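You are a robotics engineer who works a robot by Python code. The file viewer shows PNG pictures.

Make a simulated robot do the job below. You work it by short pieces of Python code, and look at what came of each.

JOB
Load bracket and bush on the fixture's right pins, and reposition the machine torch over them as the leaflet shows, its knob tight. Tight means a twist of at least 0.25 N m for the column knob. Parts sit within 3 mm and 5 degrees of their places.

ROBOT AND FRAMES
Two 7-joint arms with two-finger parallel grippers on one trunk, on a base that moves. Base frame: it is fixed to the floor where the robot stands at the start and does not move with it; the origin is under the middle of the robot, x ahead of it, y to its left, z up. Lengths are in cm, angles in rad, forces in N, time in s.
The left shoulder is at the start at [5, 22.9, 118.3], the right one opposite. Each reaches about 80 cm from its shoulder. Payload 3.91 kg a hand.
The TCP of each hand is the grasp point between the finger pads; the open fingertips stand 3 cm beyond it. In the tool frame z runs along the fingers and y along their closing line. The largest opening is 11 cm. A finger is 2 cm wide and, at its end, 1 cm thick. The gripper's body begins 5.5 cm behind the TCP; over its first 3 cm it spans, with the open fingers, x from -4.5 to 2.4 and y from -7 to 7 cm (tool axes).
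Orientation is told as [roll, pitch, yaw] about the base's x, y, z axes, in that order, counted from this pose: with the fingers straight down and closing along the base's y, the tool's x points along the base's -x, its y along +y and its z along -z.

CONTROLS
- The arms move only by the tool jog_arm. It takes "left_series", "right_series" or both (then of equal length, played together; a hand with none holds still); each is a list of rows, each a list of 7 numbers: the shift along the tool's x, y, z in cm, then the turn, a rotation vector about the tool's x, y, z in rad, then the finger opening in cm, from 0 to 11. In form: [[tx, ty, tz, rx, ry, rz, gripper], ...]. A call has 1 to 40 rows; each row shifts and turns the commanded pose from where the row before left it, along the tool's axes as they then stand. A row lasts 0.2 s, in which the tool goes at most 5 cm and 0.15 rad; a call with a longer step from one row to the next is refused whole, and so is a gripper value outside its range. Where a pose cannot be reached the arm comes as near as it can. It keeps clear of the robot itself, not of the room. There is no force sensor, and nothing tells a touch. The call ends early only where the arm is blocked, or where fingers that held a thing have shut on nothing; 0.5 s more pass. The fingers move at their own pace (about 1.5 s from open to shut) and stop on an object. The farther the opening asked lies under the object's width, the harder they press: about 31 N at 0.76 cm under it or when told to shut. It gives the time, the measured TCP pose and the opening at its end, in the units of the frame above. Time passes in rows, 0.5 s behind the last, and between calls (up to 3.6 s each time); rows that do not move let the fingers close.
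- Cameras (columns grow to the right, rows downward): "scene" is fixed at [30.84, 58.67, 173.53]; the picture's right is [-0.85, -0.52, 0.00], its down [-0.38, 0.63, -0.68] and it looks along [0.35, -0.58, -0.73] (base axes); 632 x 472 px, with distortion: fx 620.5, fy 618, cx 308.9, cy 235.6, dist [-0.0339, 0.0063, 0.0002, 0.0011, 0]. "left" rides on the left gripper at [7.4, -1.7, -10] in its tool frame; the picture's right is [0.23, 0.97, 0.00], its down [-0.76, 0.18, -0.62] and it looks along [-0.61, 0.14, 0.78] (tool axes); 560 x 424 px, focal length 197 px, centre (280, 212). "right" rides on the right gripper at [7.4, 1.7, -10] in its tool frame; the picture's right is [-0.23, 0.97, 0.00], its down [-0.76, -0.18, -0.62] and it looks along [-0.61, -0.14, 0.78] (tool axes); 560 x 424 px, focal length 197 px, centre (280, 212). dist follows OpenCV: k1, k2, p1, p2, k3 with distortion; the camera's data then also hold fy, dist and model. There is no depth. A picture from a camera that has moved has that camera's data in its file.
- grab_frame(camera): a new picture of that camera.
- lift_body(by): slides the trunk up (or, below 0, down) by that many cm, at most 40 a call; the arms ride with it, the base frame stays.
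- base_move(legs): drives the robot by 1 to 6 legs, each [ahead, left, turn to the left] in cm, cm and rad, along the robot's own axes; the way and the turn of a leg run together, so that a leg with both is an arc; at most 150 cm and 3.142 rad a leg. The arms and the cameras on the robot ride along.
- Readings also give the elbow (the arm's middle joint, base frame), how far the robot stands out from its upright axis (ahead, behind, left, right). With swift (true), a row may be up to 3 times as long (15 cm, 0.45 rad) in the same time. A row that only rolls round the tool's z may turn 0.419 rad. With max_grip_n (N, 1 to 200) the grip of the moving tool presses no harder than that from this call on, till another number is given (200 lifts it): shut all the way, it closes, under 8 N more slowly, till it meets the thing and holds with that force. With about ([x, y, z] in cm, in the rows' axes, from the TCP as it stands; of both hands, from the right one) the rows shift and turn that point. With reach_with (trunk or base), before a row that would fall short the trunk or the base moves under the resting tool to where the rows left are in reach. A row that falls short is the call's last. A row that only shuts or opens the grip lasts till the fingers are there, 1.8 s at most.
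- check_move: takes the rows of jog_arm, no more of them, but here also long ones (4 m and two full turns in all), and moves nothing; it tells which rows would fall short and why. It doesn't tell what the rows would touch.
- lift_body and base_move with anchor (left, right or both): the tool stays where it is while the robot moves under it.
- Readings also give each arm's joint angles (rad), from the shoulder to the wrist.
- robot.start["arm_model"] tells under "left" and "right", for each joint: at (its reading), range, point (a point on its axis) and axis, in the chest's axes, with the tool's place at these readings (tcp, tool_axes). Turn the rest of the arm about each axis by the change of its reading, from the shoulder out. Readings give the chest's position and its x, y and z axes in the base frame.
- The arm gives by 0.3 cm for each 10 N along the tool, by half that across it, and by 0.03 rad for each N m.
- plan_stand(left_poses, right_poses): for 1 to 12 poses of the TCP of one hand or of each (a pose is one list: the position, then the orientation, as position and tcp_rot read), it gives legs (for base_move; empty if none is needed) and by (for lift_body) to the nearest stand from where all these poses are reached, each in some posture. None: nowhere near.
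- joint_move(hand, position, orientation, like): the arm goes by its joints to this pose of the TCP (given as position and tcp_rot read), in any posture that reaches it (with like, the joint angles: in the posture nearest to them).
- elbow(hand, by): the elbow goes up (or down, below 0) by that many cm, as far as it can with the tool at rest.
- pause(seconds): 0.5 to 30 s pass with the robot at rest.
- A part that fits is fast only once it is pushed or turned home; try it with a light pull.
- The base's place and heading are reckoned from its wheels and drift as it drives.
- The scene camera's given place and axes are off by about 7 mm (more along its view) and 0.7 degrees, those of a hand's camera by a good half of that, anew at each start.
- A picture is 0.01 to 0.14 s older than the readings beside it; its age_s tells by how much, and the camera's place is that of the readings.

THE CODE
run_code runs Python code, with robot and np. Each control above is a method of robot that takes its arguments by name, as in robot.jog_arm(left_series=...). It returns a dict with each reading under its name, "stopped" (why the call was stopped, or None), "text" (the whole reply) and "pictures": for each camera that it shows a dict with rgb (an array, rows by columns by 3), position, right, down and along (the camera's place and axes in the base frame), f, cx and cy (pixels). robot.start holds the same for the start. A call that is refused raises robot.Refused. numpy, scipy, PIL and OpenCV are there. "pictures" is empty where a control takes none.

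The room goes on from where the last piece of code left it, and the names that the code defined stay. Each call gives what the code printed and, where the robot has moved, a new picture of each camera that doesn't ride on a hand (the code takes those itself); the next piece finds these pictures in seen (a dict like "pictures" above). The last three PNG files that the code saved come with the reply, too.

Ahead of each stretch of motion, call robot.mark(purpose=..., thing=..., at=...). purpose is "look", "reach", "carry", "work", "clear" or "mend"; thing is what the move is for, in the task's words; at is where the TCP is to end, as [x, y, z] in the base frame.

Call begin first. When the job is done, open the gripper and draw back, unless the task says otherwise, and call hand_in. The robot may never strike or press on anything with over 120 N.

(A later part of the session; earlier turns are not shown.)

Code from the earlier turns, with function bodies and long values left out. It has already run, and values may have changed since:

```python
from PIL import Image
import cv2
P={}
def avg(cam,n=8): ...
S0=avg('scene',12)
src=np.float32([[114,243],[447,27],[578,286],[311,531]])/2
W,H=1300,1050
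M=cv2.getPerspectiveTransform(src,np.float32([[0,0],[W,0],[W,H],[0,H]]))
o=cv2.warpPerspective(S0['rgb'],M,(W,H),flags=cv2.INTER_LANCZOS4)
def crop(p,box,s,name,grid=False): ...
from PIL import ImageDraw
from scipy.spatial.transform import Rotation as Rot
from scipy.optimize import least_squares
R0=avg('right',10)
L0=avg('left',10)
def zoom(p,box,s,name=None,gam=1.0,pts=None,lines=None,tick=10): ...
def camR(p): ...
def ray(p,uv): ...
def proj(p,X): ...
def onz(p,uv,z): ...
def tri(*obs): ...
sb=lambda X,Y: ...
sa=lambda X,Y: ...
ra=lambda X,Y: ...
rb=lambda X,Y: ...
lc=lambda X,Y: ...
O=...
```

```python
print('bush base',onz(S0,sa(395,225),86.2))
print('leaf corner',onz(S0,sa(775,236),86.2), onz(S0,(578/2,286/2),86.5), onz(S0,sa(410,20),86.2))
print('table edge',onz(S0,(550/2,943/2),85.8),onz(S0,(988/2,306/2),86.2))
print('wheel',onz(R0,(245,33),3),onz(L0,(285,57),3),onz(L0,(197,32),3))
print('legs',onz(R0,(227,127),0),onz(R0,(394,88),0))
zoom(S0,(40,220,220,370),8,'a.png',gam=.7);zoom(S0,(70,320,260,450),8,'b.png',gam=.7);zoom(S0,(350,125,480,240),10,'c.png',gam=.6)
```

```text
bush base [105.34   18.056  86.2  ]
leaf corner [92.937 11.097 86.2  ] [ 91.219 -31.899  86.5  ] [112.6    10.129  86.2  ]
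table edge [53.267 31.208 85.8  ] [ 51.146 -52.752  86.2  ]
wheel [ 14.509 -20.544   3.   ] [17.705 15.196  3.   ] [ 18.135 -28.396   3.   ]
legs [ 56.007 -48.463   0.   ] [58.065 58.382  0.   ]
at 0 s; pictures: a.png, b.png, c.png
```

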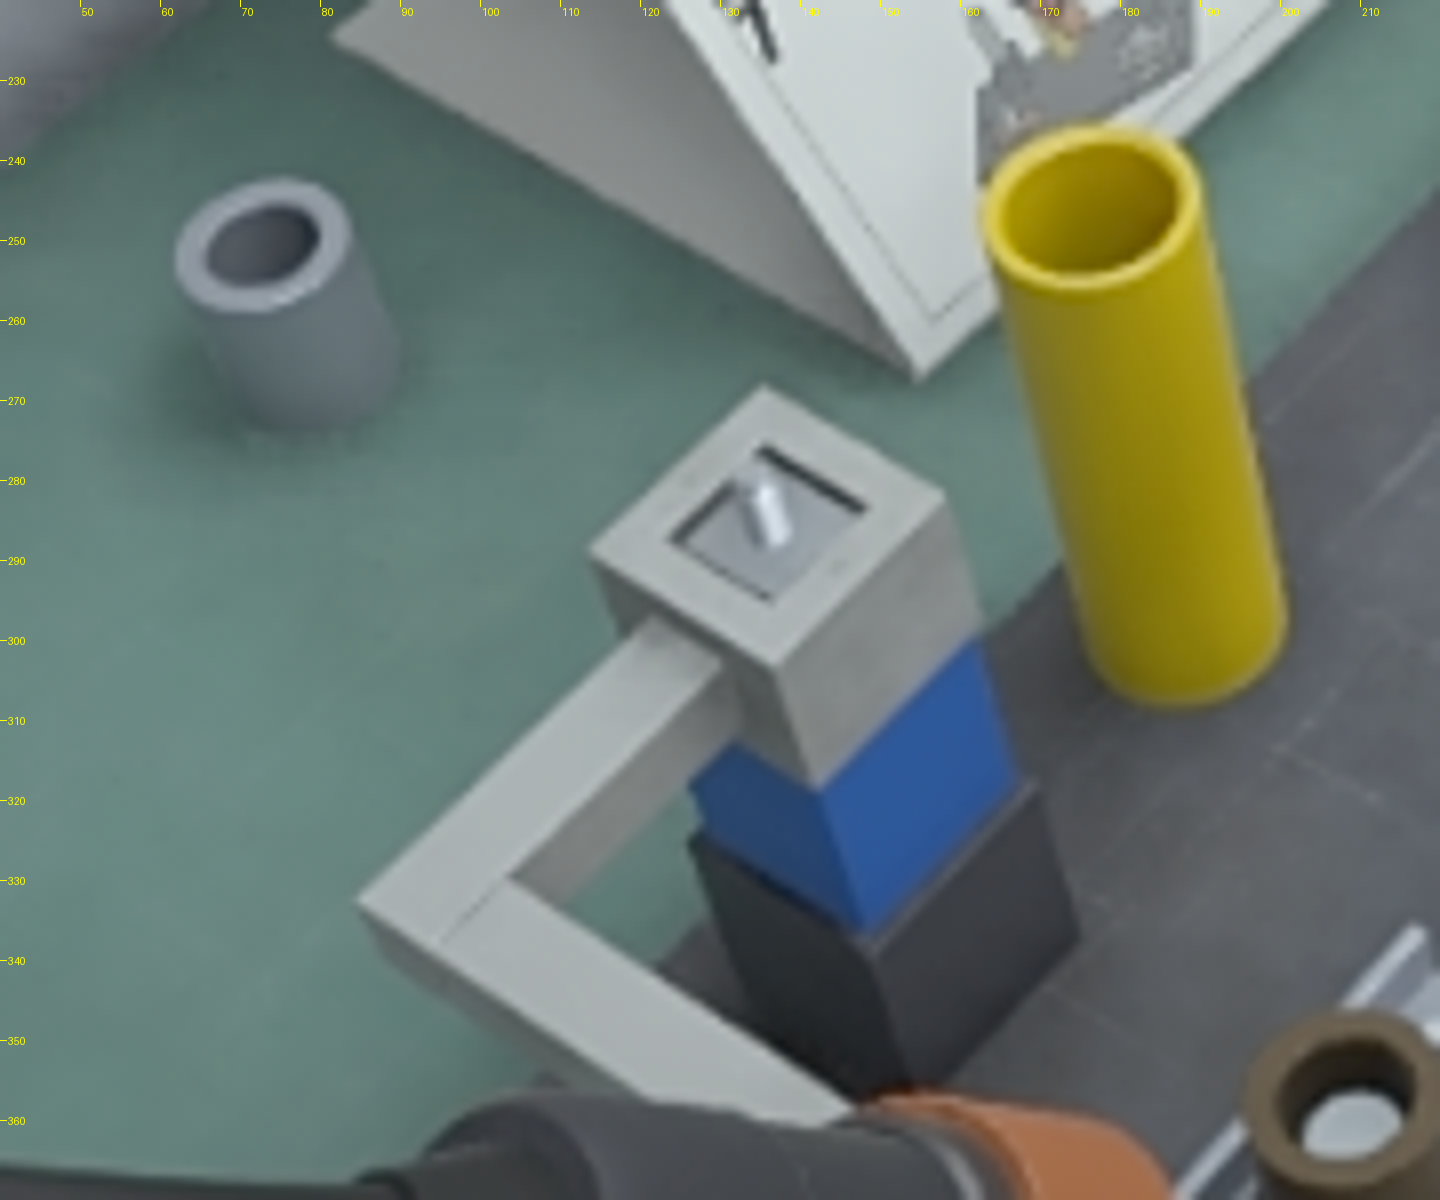

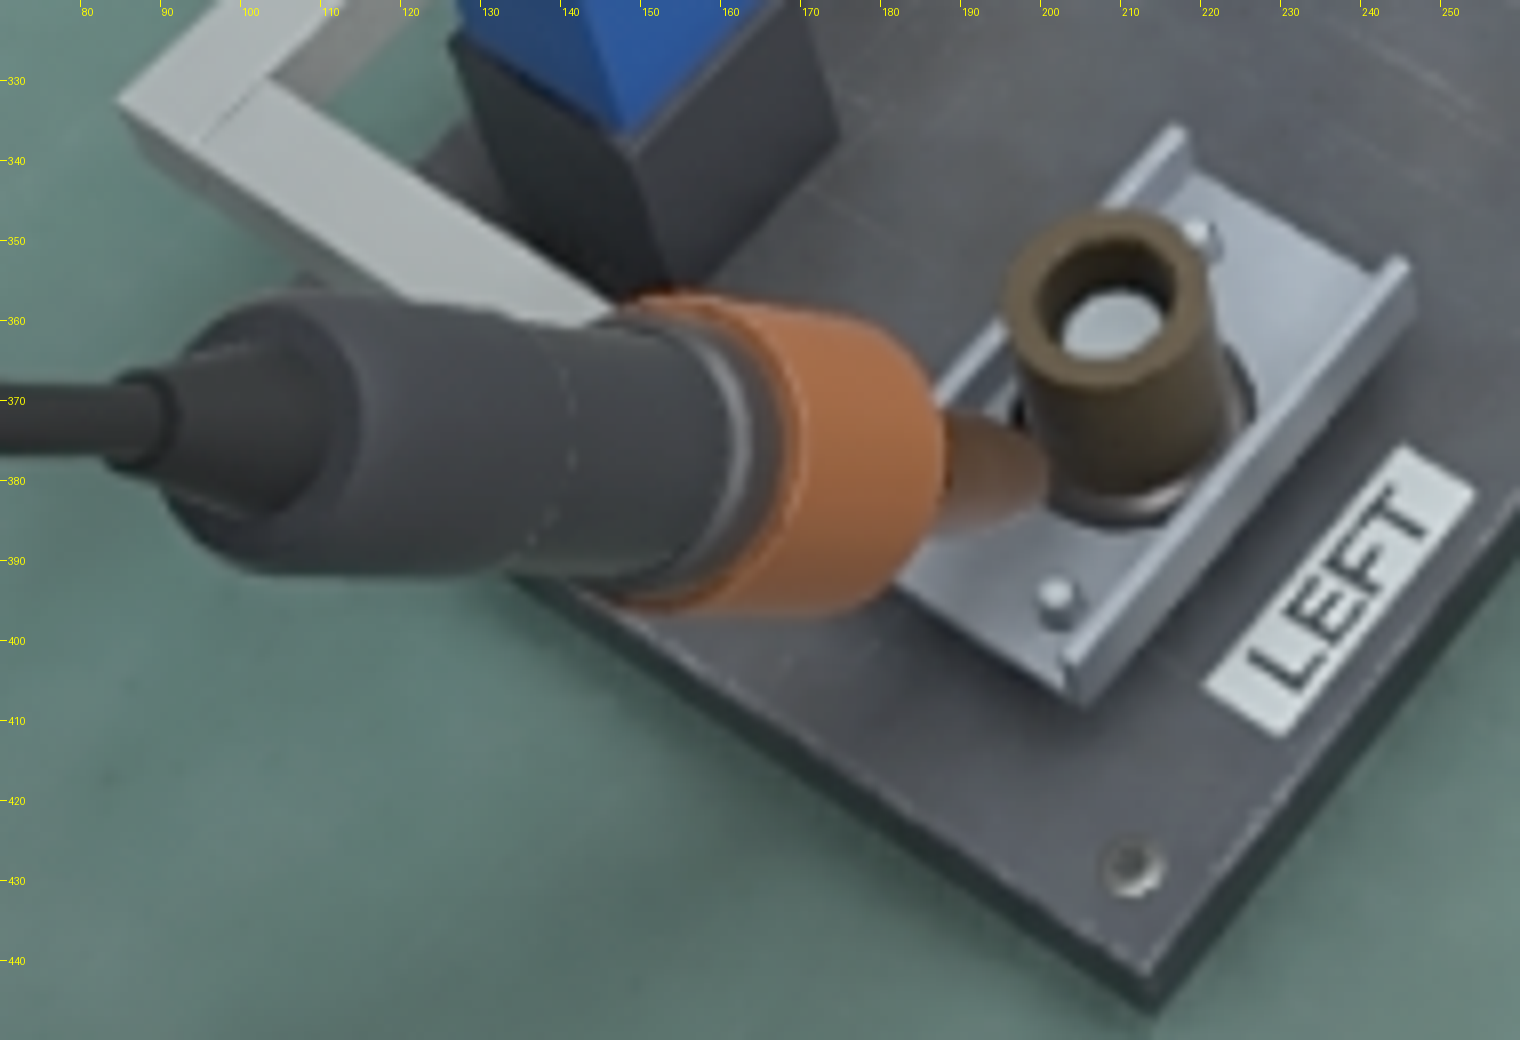

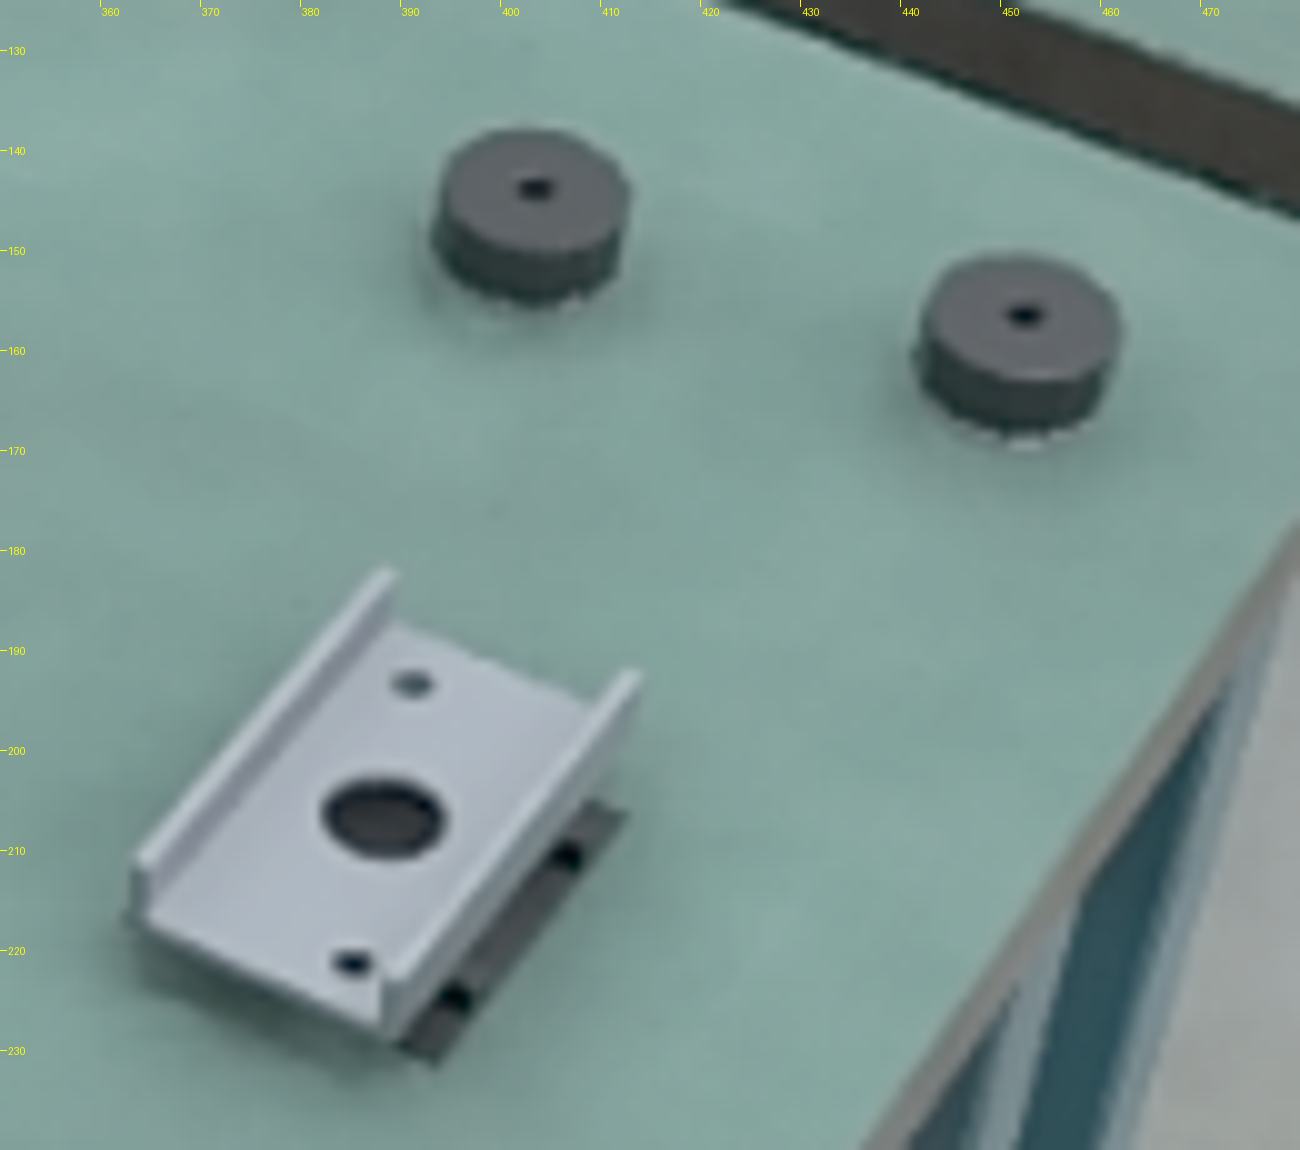

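```python
AM=robot.start['arm_model']
R_0=np.diag([-1.,1,-1])
def Rrpy(rpy): return Rot.from_euler('xyz',rpy).as_matrix()@R_0
def rpyR(R): return Rot.from_matrix(R@R_0.T).as_euler('xyz')
def rv(v): return Rot.from_rotvec(v).as_matrix()
def fk(h,q):
    m=AM[h];R=np.eye(3);t=np.zeros(3);pts=[]
    for i in range(7):
        a=np.array(m['axis'][i]);a/=np.linalg.norm(a);p=np.array(m['point'][i])
        pts.append(R@p+t)
        Ri=rv(a*(q[i]-m['at'][i]));t=R@(p-Ri@p)+t;R=R@Ri
    return R@np.array(m['tcp'])+t,R@np.array(m['tool_axes']).T,np.array(pts)
for h in ['left','right']:
    pts=np.array(AM[h]['point']);print(np.linalg.norm(pts[3]-pts[1]),np.linalg.norm(pts[5]-pts[3]))
    for e in [0.035,0.3,0.6,1.0,2.5]:
        p,R,pts=fk(h,[0,0,0,e,0,0,0]);print(e,p,np.linalg.norm(pts[5]-pts[1]))
    print(fk(h,[0,0,0,1.57,0,0,0]))
zoom(S0,(220,165,370,305),9,'a.png',gam=.7)
zoom(R0,(400,200,560,424),5,'b.png');zoom(L0,(150,0,560,120),3,'c.png',gam=.7)
print(robot.plan_stand(left_poses=[[105,18,90,0,0,0]]))
print(robot.plan_stand(left_poses=[[82,24,102,0,0,1.57],[81,-2,102,0,0,1.57]],right_poses=[[82,24,97,0,0,0],[81,-2,97,0,0,0]]))
```

```text
31.06440245683152 30.063720661288748
0.035 [  6.72   22.885 -80.037] 61.05789530396781
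0.3 [ 19.573  22.887 -78.398] 60.91013949207544
0.6 [ 33.019  22.889 -72.565] 59.45549281510038
1.0 [ 47.151  22.893 -59.151] 55.44954387751853
2.5 [37.918 22.899  7.061] 23.048661245261474
(array([ 55.993,  22.897, -33.032]), array([[-0.001, -0.   ,  1.   ],
       [-0.   ,  1.   ,  0.   ],
       [-1.   , -0.   , -0.001]]), array([[  5.   ,  16.46 ,   0.   ],
       [  5.   ,  22.9  ,   0.   ],
       [  5.003,  22.896,  -9.299],
       [  6.998,  22.893, -31.   ],
       [ 16.597,  22.889, -33.01 ],
       [ 36.993,  22.885, -33.025],
       [ 42.493,  22.888, -33.023]]))
31.069909880783367 30.064131452613093
0.035 [  6.727 -22.892 -80.044] 61.064322801134686
0.3 [ 19.581 -22.893 -78.404] 60.915832755965546
0.6 [ 33.026 -22.893 -72.571] 59.4602387388595
1.0 [ 47.158 -22.894 -59.156] 55.452871353979496
2.5 [ 37.925 -22.887   7.057] 23.046142958270604
(array([ 56.001, -22.892, -33.037]), array([[-0., -0.,  1.],
       [-0.,  1.,  0.],
       [-1., -0., -0.]]), array([[  5.   , -16.46 ,   0.   ],
       [  5.   , -22.9  ,   0.   ],
       [  5.006, -22.899,  -9.299],
       [  7.004, -22.898, -31.005],
       [ 16.602, -22.894, -33.007],
       [ 37.001, -22.902, -33.019],
       [ 42.501, -22.895, -33.026]]))
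{'stopped': None, 'text': 'legs: [[37.5, 7.5, 0.0], [0.0, 0.0, -1.571]]\nby: -20.0', 'legs': [[37.5, 7.5, 0.0], [0.0, 0.0, -1.571]], 'by': -20.0, 'pictures': {}}
{'stopped': None, 'text': 'legs: [[37.5, 7.5, 0.0]]\nby: 0.0', 'legs': [[37.5, 7.5, 0.0]], 'by': 0.0, 'pictures': {}}
at 0 s; pictures: scene, a.png, b.png, c.png
```

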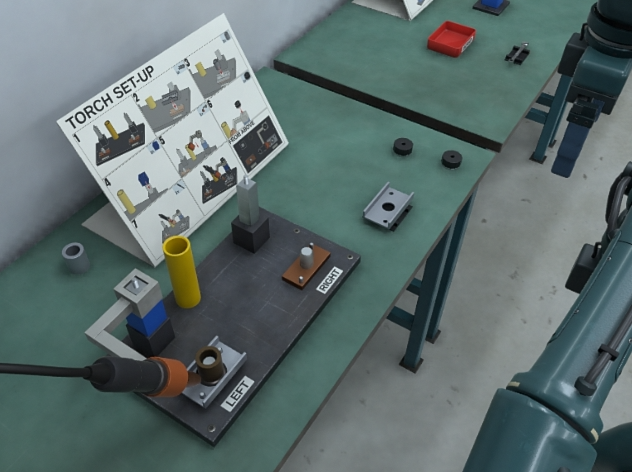

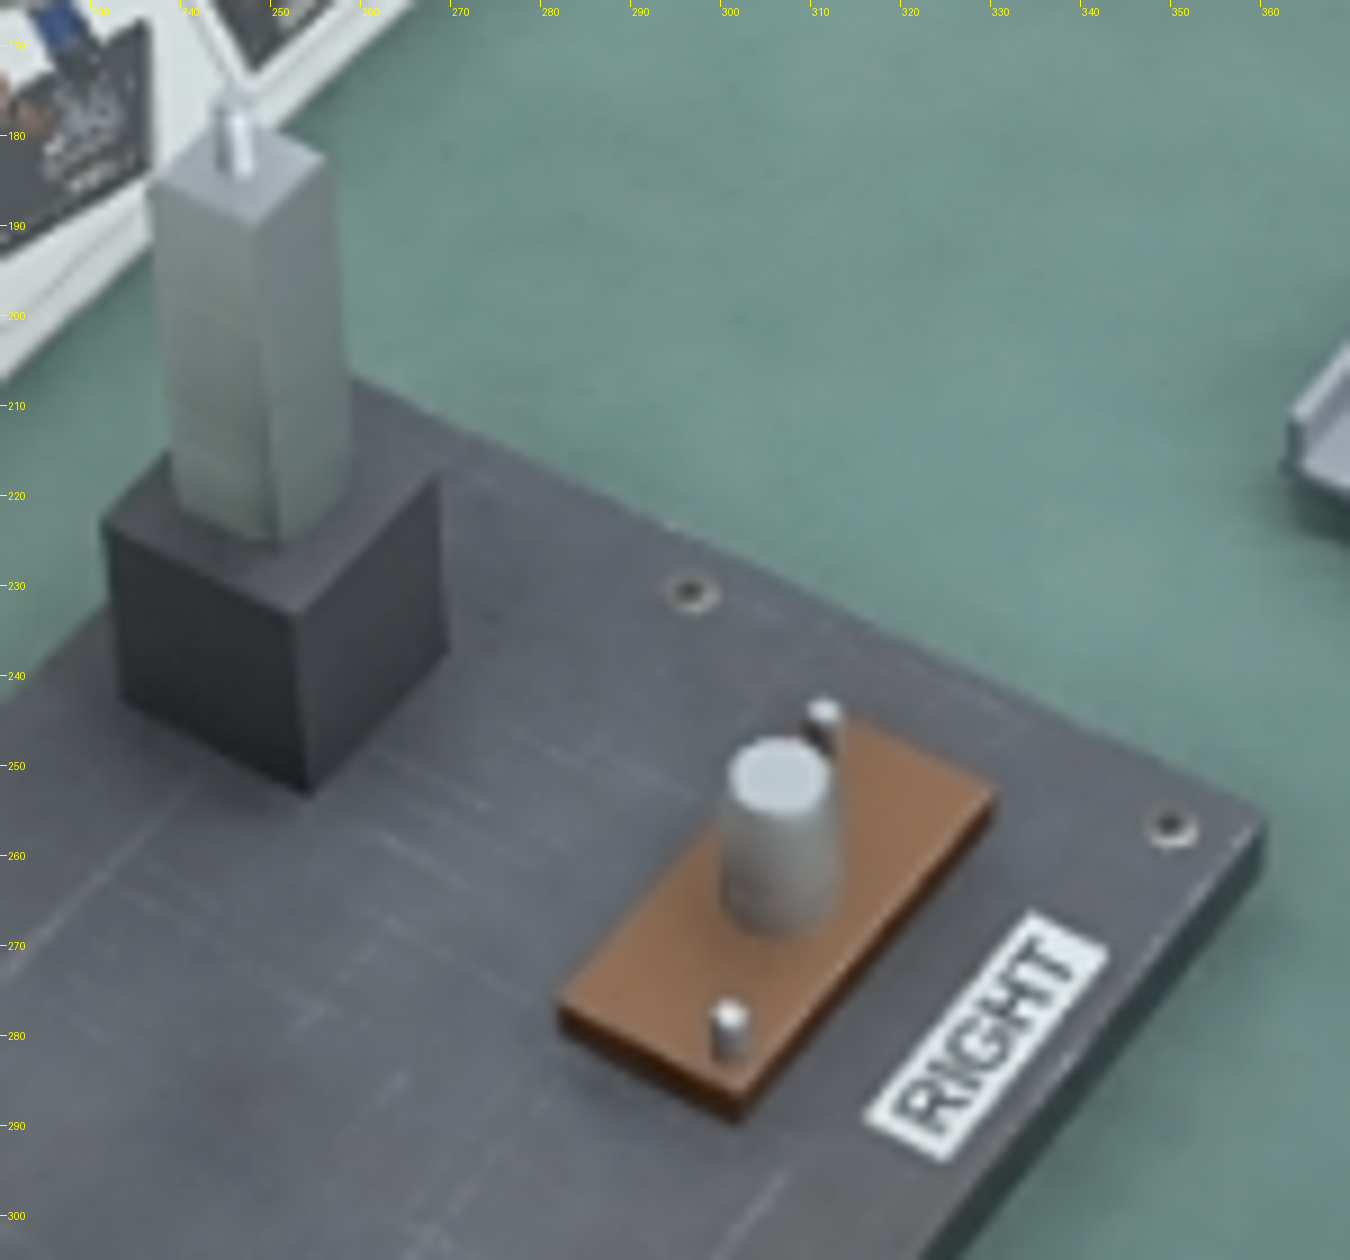

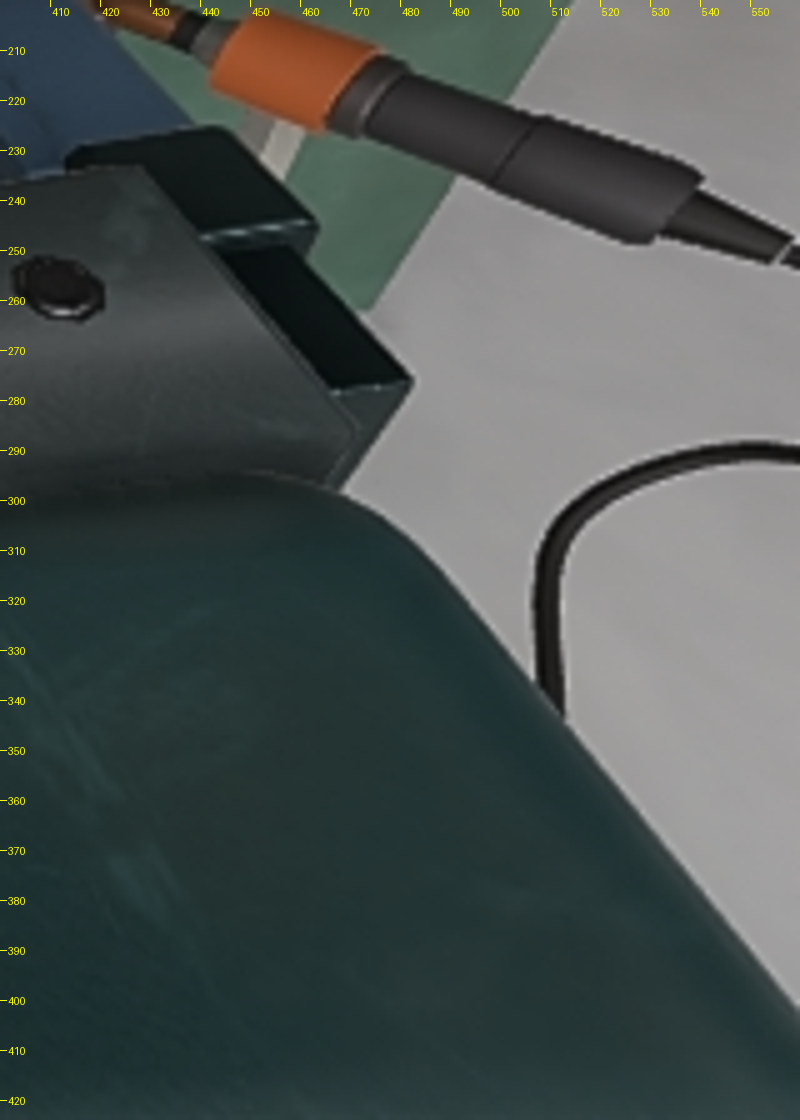

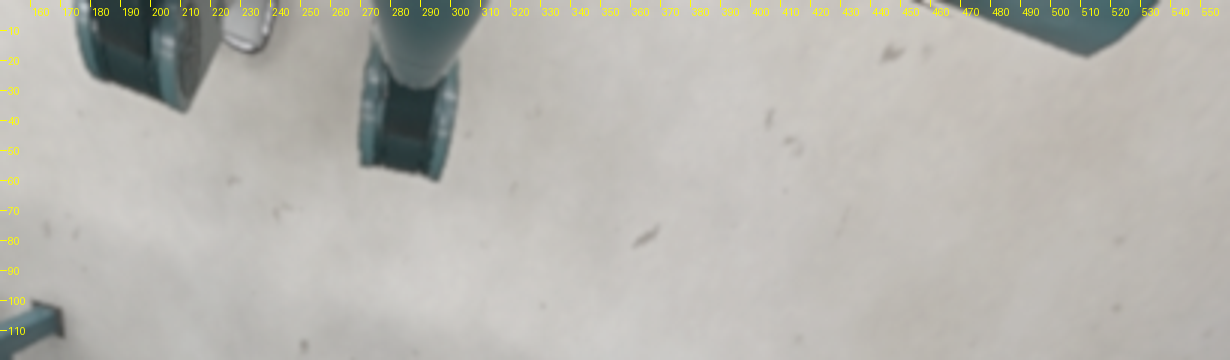

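```python
V={};PR={}
def par(n,v,s,reset=False):
    if n not in V or reset: V[n]=float(v)
    PR[n]=(float(v),s)
def parv(n,v,s,reset=False):
    s=np.broadcast_to(s,len(v))
    for i in range(len(v)): par(f'{n}{i}',v[i],s[i],reset)
def gv(n,k=3): return np.array([V[f'{n}{i}'] for i in range(k)])
def Rz(a): c,s=np.cos(a),np.sin(a);return np.array([[c,-s,0],[s,c,0],[0,0,1.]])
def rv(v): return cv2.Rodrigues(np.array(v,float))[0]
PICS={}
parv('scene_t',[0,0,0],[.5,.5,.9]);parv('scene_r',[0,0,0],.008)
for h in['left','right']: parv(h+'_t',[0,0,0],[.3,.3,.45]);parv(h+'_r',[0,0,0],.005)
parv('st0_',[0,0,0],[1e-3,1e-3,1e-5])
def addpic(n,p,cam,stand):
    PICS[n]=dict(p=p,cam=cam,stand=stand,R=camR(p))
    if cam!='scene': parv(n+'_t',[0,0,0],.05);parv(n+'_r',[0,0,0],.0015)
def cam(n):
    e=PICS[n];p=e['p'];R=e['R'];c=e['cam']
    t=p['position']+R@gv(c+'_t');R=R@rv(gv(c+'_r'))
    if c!='scene': t=t+gv(n+'_t');R=R@rv(gv(n+'_r'))
    s=gv(e['stand']+'_');Z=Rz(s[2]);c0=np.array([30,0,0.])
    t=Z@(t-c0)+c0+[s[0],s[1],0];R=Z@R
    q=dict(p);q.update(position=t,right=R[:,0],down=R[:,1],along=R[:,2],R=R);return q
def camR(p):
    if 'R' in p: return p['R']
    M=np.array([p['right'],p['down'],p['along']],float).T
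    U,_,W=np.linalg.svd(M);return U@W
addpic('S0',S0,'scene','st0');addpic('R0',R0,'right','st0');addpic('L0',L0,'left','st0')
parv('F',[68,-1.7,87.7],5);par('Fa',-.03,.2)
def FX(*a): return gv('F')+np.array(a,float).reshape(-1,3).squeeze()@Rz(V['Fa']).T
for n,v in dict(u0=-6.5,u1=16.5,v0=-8,v1=34,D=26,cu=13,bw=2.2,bh=5,pw=1.25,ph=14,sh=16,hw=2.1,hi=1.35,hz1=14.3,hz0=10,sw=2.1,padu=2,padv=4.6,padh=.8,pinh=4.8,spu=1.3,spv=3.7,sph=2.4,T=1.6,yu=13,yv=15,yh=13,barv=9,barw=.9,barz=13.5,si=1.4,scu=6).items(): par(n,v,2)
OB=[]
_cc={}
def ev(e):
    if e not in _cc: _cc[e]=compile(e,'e','eval')
    return eval(_cc[e],globals(),V)
def ob(pic,expr,uv,s=.4): OB.append((pic,expr,np.array(uv,float),s))
nm={id(S0):'S0',id(R0):'R0',id(L0):'L0'}
parv('B',[62.6,-23.2,88.5],5);par('Ba',-.03,.3)
def BX(*a): return gv('B')+np.array(a,float).reshape(-1,3).squeeze()@Rz(V['Ba']).T
parv('K1',[58,-45],5);parv('K2',[69,-43],5);par('kz',88,3);parv('TE',[69.7,41.7,113.6],5)
E={'FR':'FX(u0,v0,0)','FL':'FX(u0,v1,0)','BR':'FX(u1,v0,0)','screwFR':'FX(u0+si,v0+si,0.1)','screwMR':'FX(scu,v0+si,0.1)','screwFL':'FX(u0+si,v1-si,0.1)','pinC':'FX(0,0,pinh)','pinA':'FX(-spu,spv,sph)','pinB':'FX(spu,-spv,sph)','hC':'BX(0,0,0)','hA':'BX(-spu,spv,0)','hB':'BX(spu,-spv,0)','k1':'[K10,K11,kz]','k2':'[K20,K21,kz]','torchend':'gv("TE")'}
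for k,v in O.items():
    for p,uv in v: ob(nm[id(p)],E[k],uv,.5)
za=lambda X,Y:(220+X/9,165+Y/9); zb=lambda X,Y:(40+X/8,220+Y/8); zc=lambda X,Y:(70+X/8,320+Y/8); zd=lambda X,Y:(350+X/10,125+Y/10)
for e,uv in [('FX(cu+bw,bw,bh)',za(99,520)),('FX(cu-bw,bw,bh)',za(297,612)),('FX(cu-bw,-bw,bh)',za(440,473)),('FX(cu+bw,bw,0)',za(120,699)),('FX(cu-bw,bw,0)',za(311,799)),('FX(cu-bw,-bw,0)',za(450,652)),
('FX(cu+pw,pw,ph)',za(146,180)),('FX(cu-pw,pw,ph)',za(252,227)),('FX(cu-pw,-pw,ph)',za(329,157)),('FX(cu-pw,pw,bh)',za(277,550)),
('FX(padu,padv,padh)',za(556,1003)),('FX(-padu,padv,padh)',za(738,1098)),('FX(-padu,-padv,padh)',za(998,791)),('FX(-padu,padv,0)',za(738,1127)),('FX(u0,v0,-T)',za(1262,873)),
('FX(cu+hw,D+hw,hz1)',zb(587,548)),('FX(cu-hw,D+hw,hz1)',zb(775,667)),('FX(cu-hw,D-hw,hz1)',zb(947,494)),('FX(cu+hw,D-hw,hz1)',zb(764,383)),
('FX(cu+hi,D+hi,hz1)',zb(665,539)),('FX(cu-hi,D+hi,hz1)',zb(771,604)),('FX(cu-hi,D-hi,hz1)',zb(870,508)),('FX(cu+hi,D-hi,hz1)',zb(765,442)),
('FX(cu-hw,D+hw,hz0)',zb(818,793)),('FX(cu-hw,D-hw,hz0)',zb(984,625)),('FX(cu-bw,D+bw,bh)',zb(868,955)),('FX(cu-bw,D-bw,bh)',zb(1038,783)),('FX(cu+bw,D+bw,bh)',zb(685,842)),('FX(cu-bw,D-bw,0)',zb(1082,938)),
('FX(yu,yv,yh)',zb(1091,208)),('FX(cu+barw,D+barv+barw,barz)',zb(355,901)),('FX(cu-barw,D+barv-barw,barz)',zb(509,876)),
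('FX(-spu,D+spv,sph)',zc(1055,594)),('FX(spu,D-spv,sph)',zc(1197,233)),('FX(u0,v1,-T)',zc(1155,1017))]:
    ob('S0',e,uv)
ob('S0','FX(yu,yv,0)',zb(1186,628),1);ob('R0','FX(yu,yv,0)',ra(1332,610),1.5)
par('bru',3,1);par('brv',5,1);par('brh',1.3,1)
for e,uv in [('BX(bru,brv,brh)',zd(133,859)),('BX(-bru,brv,brh)',zd(400,985)),('BX(-bru,-brv,brh)',zd(645,673)),('BX(bru,-brv,brh)',zd(383,565))]: ob('S0',e,uv)
for e,uv in [('BX(bru,brv,brh)',ra(426,484)),('BX(-bru,-brv,brh)',ra(108,404)),('BX(bru,-brv,brh)',ra(165,528))]: ob('R0',e,uv,.6)
ED=[]
def resid(split=False):
    C={};out=[]
    for pic,e,uv,s in OB:
        if pic not in C: C[pic]=cam(pic)
        out.append((proj(C[pic],ev(e))[0]-uv)/s)
    return out if split else np.concatenate(out)
def solve(names=None):
    names=names or list(V)
    mu=np.array([PR[n][0] for n in names]);sg=np.array([PR[n][1] for n in names])
    def f(x):
        for n,v in zip(names,mu+x*sg): V[n]=v
        return np.r_[resid(),x]
    r=least_squares(f,(np.array([V[n] for n in names])-mu)/sg,loss='soft_l1',f_scale=2,max_nfev=25);f(r.x)
    sd=np.sqrt(np.diag(np.linalg.inv(r.jac.T@r.jac)))*sg
    return dict(zip(names,sd))
sd=solve()
print('  '.join(f'{n}={V[n]:.3f}({sd[n]:.3f})' for n in V))
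for o,r in zip(OB,resid(True)):
    if np.abs(r).max()>1.5: print(o[:2],r*o[3])
print('knees',tri((cam('L0'),(197,30)),(cam('R0'),(246,34))))
```

```text
scene_t0=-0.316(0.427)  scene_t1=0.025(0.336)  scene_t2=1.185(0.689)  scene_r0=-0.006(0.003)  scene_r1=0.001(0.003)  scene_r2=-0.009(0.004)  left_t0=0.067(0.260)  left_t1=0.122(0.270)  left_t2=0.081(0.347)  left_r0=-0.003(0.004)  left_r1=0.004(0.004)  left_r2=0.001(0.004)  right_t0=-0.146(0.277)  right_t1=-0.126(0.258)  right_t2=-0.415(0.358)  right_r0=0.003(0.004)  right_r1=0.002(0.004)  right_r2=0.002(0.003)  st0_0=-0.000(0.001)  st0_1=-0.000(0.001)  st0_2=-0.000(0.000)  R0_t0=-0.006(0.050)  R0_t1=-0.003(0.050)  R0_t2=0.002(0.050)  R0_r0=0.000(0.001)  R0_r1=0.000(0.001)  R0_r2=0.000(0.001)  L0_t0=0.003(0.050)  L0_t1=0.003(0.050)  L0_t2=0.001(0.050)  L0_r0=-0.000(0.001)  L0_r1=0.000(0.001)  L0_r2=0.000(0.001)  F0=68.293(0.549)  F1=-1.640(0.324)  F2=87.395(0.642)  Fa=-0.026(0.004)  u0=-6.574(0.091)  u1=16.385(0.218)  v0=-7.922(0.108)  v1=34.316(0.382)  D=26.332(0.290)  cu=12.122(0.141)  bw=2.398(0.031)  bh=5.469(0.094)  pw=1.192(0.034)  ph=14.250(0.180)  sh=16.000(2.000)  hw=2.282(0.033)  hi=1.304(0.028)  hz1=14.603(0.188)  hz0=10.645(0.159)  sw=2.100(2.000)  padu=2.116(0.048)  padv=4.633(0.069)  padh=1.000(0.093)  pinh=4.565(0.144)  spu=1.354(0.037)  spv=3.765(0.054)  sph=2.042(0.094)  T=1.899(0.112)  yu=13.080(0.221)  yv=16.757(0.228)  yh=13.548(0.283)  barv=8.572(0.105)  barw=0.920(0.029)  barz=13.496(0.190)  si=1.401(0.044)  scu=6.465(0.129)  B0=63.063(0.552)  B1=-23.602(0.508)  B2=87.026(0.702)  Ba=-0.027(0.008)  K10=58.305(0.599)  K11=-44.376(0.885)  K20=68.985(0.707)  K21=-42.637(0.855)  kz=87.228(0.809)  TE0=69.215(0.528)  TE1=41.809(0.466)  TE2=113.775(0.431)  bru=2.914(0.052)  brv=5.070(0.077)  brh=1.453(0.093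)
knees (array([ 17.782, -15.69 ,  41.125]), [array([-0. , -0.1]), array([0.1, 0.1])])
at 0 s; pictures: none, as the robot has not moved
```

```python
def toF(X): return (np.array(X)-gv('F'))@Rz(V['Fa'])
def onplane(p,uv,P0,n):
    o,d=ray(p,uv);return o+d*np.dot(P0-o,n)/np.dot(d,n)
cR=cam('R0');cS=cam('S0');cL=cam('L0');U=Rz(V['Fa'])[:,0]
for nme,a,b in [('tip',(322,375),(303,414)),('noz',(455,412),(430,467)),('ins',(495,427),(465,485)),('barrel',(540,435),(498,508)),('or0',(565,415),(497,545)),('or1',(770,478),(675,612)),('col',(810,500),(728,622)),('h0',(815,520),(745,620)),('h1',(1025,586),(945,703)),('h2',(1270,668),(1180,792)),('c0',(1280,703),(1215,777)),('c1',(1432,780),(1395,822))]:
    A=toF(onplane(cR,rb(*a),FX(0,0,0),U));B=toF(onplane(cR,rb(*b),FX(0,0,0),U));print(nme,(A+B)/2-[0,V['D'],0],np.linalg.norm(A-B))
print(toF(gv('TE'))-[0,V['D'],0])
zt=V['F2']-V['T'];print('table',zt)
b0=onz(cS,zb(312,362),zt);print('bush',b0,[onz(cS,zb(263,245),zt+h) for h in(4,4.5,5)])
print('Lbush top',[toF(onz(cS,zc(1105,298),V['F2']+h)) for h in(5.5,6,6.5)])
print(np.linalg.norm(onz(cS,zc(1003,305),V['F2']+6)-onz(cS,zc(1207,290),V['F2']+6)),np.linalg.norm(onz(cS,zc(1036,305),V['F2']+6)-onz(cS,zc(1175,292),V['F2']+6)))
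print('edge',onz(cS,(275,471.5),zt),onz(cS,(494,153),zt),onz(cR,(560,113),zt),onz(cR,rb(750,895),zt))
l0=onz(cS,sa(775,236),zt);l1=onz(cS,(289,143),zt);l2=onz(cS,sa(410,20),zt);print('leaf',l0,l1,l2)
n=np.cross(l2-l0,[0,0,1]);print('leaf top',onplane(cS,(57,121.5),l0,n))
print('shelf',tri((cL,(148,143)),(cR,(228,163))),tri((cL,(331,186)),(cR,(411,127))))
for uv in [(560,291),(530,294),(512,308),(509,325),(511,343)]:
    o,d=ray(cR,uv);print([o+d*(x-o[0])/d[0] for x in(75,85,100,115)])
```

```text
tip [-0.     3.061  4.   ] 2.679149273228433
noz [-0.     5.538  7.521] 3.5257922805261335
ins [0.    6.101 8.647] 3.6879536810010056
barrel [-0.     6.724  9.688] 4.612430136464465
or0 [-0.     6.866 10.113] 8.04406932269968
or1 [ 0.     9.899 14.299] 8.043557496162327
col [ 0.    10.547 15.251] 7.1299829688425564
h0 [-0.    10.525 15.702] 5.832143890206398
h1 [-0.    13.111 19.57 ] 6.310199697022237
h2 [ 0.    15.755 23.43 ] 6.264143013970727
c0 [ 0.    15.887 23.852] 3.8712452473832837
c1 [-0.    17.412 26.227] 2.092511893170977
[-0.224 17.127 26.38 ]
table 85.49566722601385
bush [104.729  18.545  85.496] [array([104.806,  18.508,  89.496]), array([104.365,  18.746,  89.996]), array([103.924,  18.985,  90.496])]
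Lbush top [array([ 0.233, 26.137,  5.5  ]), array([-0.009, 26.342,  6.   ]), array([-0.251, 26.547,  6.5  ])]
3.73042643883395 2.541216576044742
edge [53.155 31.202 85.496] [ 51.612 -52.374  85.496] [54.047 61.245 85.496] [115.85   62.011  85.496]
leaf [92.601 11.489 85.496] [ 91.322 -31.395  85.496] [111.94   10.736  85.496]
leaf top [107.76   10.899 111.935]
shelf (array([ 70.906, -48.671,  23.237]), [array([-0.1, -0.2]), array([0.1, 0.1])]) (array([74.151, 59.805, 23.14 ]), [array([0.1, 0.3]), array([-0.3, -0.3])])
[array([ 75.   ,  40.405, 119.106]), array([ 85.   ,  49.898, 114.813]), array([100.   ,  64.137, 108.372]), array([115.   ,  78.376, 101.932])]
[array([ 75.   ,  35.286, 119.063]), array([ 85.   ,  43.713, 114.761]), array([100.   ,  56.355, 108.308]), array([115.   ,  68.997, 101.854])]
[array([ 75.   ,  30.267, 121.306]), array([ 85.  ,  37.65, 117.47]), array([100.   ,  48.726, 111.717]), array([115.   ,  59.802, 105.963])]
[array([ 75.   ,  27.452, 124.152]), array([ 85.   ,  34.25 , 120.908]), array([100.   ,  44.447, 116.042]), array([115.   ,  54.645, 111.176])]
[array([ 75.   ,  25.511, 126.942]), array([ 85.   ,  31.905, 124.279]), array([100.   ,  41.497, 120.284]), array([115.   ,  51.089, 116.289])]
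at 0 s; pictures: none, as the robot has not moved
```

```python
print(robot.check_move(left_series=[[-30,0,10,0,0,0,8]]))
Rl=Rrpy(robot.start['left_tcp_rot']);pl=np.array(robot.start['left_position'])
for uv in [(55,568),(938,664),(185,447),(857,545),(75,597),(915,672),(0,640),(1050,845)]:
    print(uv,(onplane(cL,np.array(uv)/2,pl+Rl[:,0]*2.4,Rl[:,0])-pl)@Rl)
for uv,y in [((388,305),-5.5),((388,355),-5.5),((700,372),5.5),((683,410),5.5),((318,462),-5.5),((725,525),5.5),((785,535),5.5)]:
    print(uv,(onplane(cL,np.array(uv)/2,pl+Rl[:,1]*y,Rl[:,1])-pl)@Rl)
pr=np.array(robot.start['right_position'])
pts=[pr+[x,y,z] for x,y,z in [(0,-5.5,-3),(1,-5.5,-3),(-1,-5.5,-3),(0,-5.5,0),(4.5,0,5.5),(4.5,-7,5.5),(4.5,-3,5.5),(0,-7,5.5),(0,0,13.5),(0,0,19)]]
zoom(S0,(500,0,632,200),6,'a.png',gam=.6,pts=proj(cS,pts));zoom(S0,(440,150,632,472),4,'b.png',gam=.6)
```

```text
{'stopped': None, 'text': 'every row is in reach', 'every row is in reach': '', 'pictures': {}}
(55, 568) [ 2.4   -5.922 -7.684]
(938, 664) [ 2.4    5.318 -7.71 ]
(185, 447) [ 2.4   -5.952 -5.771]
(857, 545) [ 2.4    5.328 -5.679]
(75, 597) [ 2.4   -5.513 -7.954]
(915, 672) [ 2.4    4.793 -7.855]
(0, 640) [ 2.4   -5.75  -8.395]
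(1050, 845) [ 2.4    5.149 -9.54 ]
(388, 305) [ 1.711 -5.5    1.428]
(388, 355) [ 0.084 -5.5    1.254]
(700, 372) [0.911 5.5   3.015]
(683, 410) [-0.78   5.5    2.788]
(318, 462) [-0.065 -5.5   -3.503]
(725, 525) [-1.008  5.5   -2.696]
(785, 535) [ 0.836  5.5   -4.338]
at 0 s; pictures: scene, a.png, b.png
```

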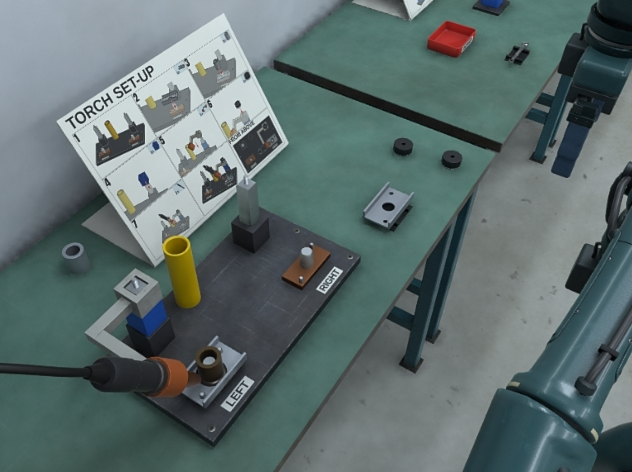

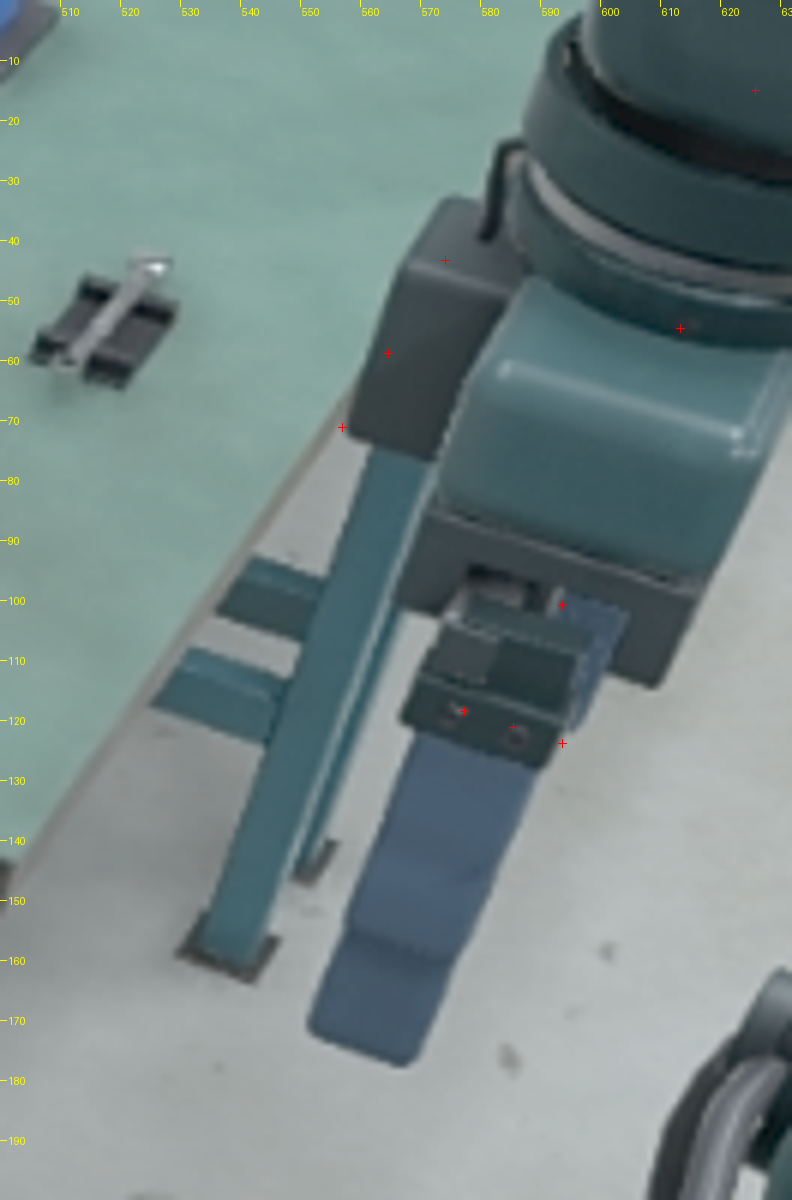

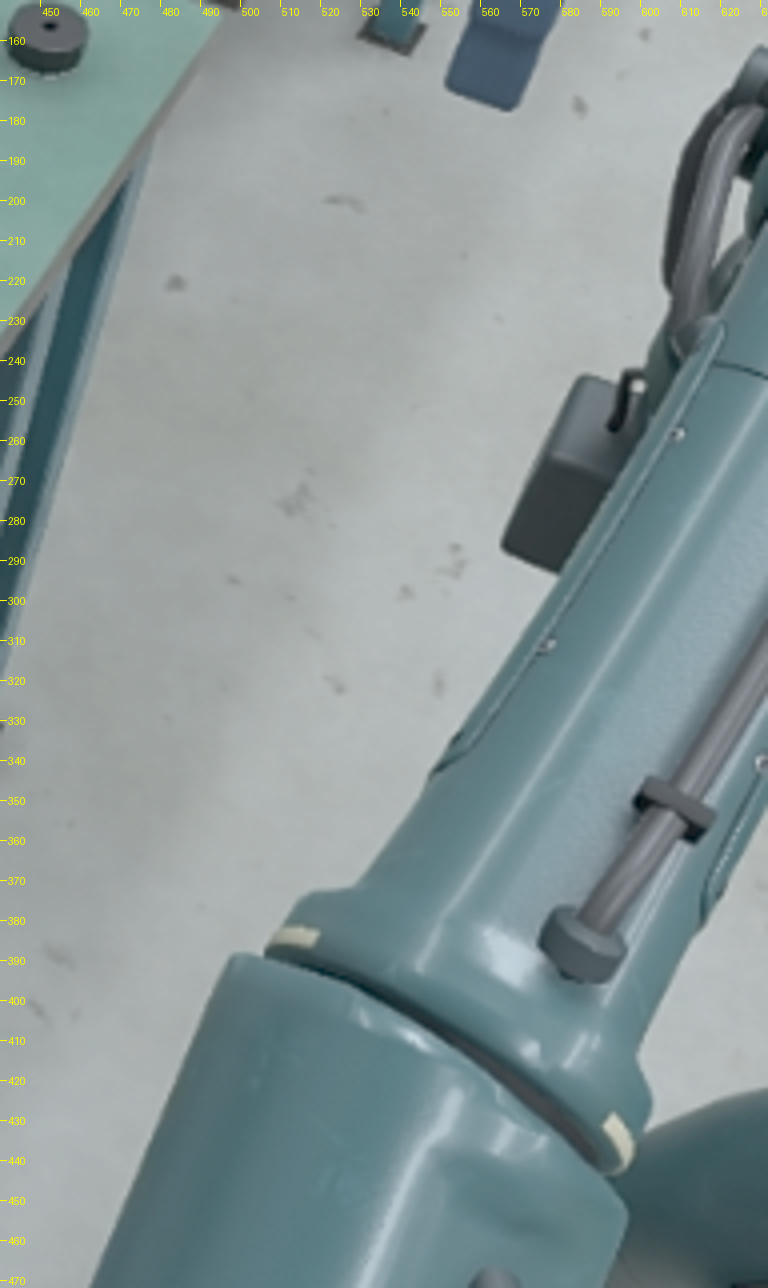

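```python
zoom(L0,(10,135,490,350),3,'a.png',gam=.6,tick=20);zoom(R0,(80,135,500,350),4,'b.png',gam=.6,tick=20)
def tile(ims,name,cols=2):
    w=max(i.width for i in ims);h=max(i.height for i in ims);rows=(len(ims)+cols-1)//cols
    o=Image.new('RGB',(w*cols,h*rows))
    for k,i in enumerate(ims): o.paste(i,((k%cols)*w,(k//cols)*h))
    o.save(name)
tile([zoom(L0,(150,140,210,200),10,gam=.7),zoom(L0,(330,175,390,235),10,gam=.7),zoom(R0,(170,180,230,240),10,gam=.7),zoom(R0,(340,150,400,210),10,gam=.7)],'c.png')
```

```text
at 0 s; pictures: a.png, b.png, c.png
```

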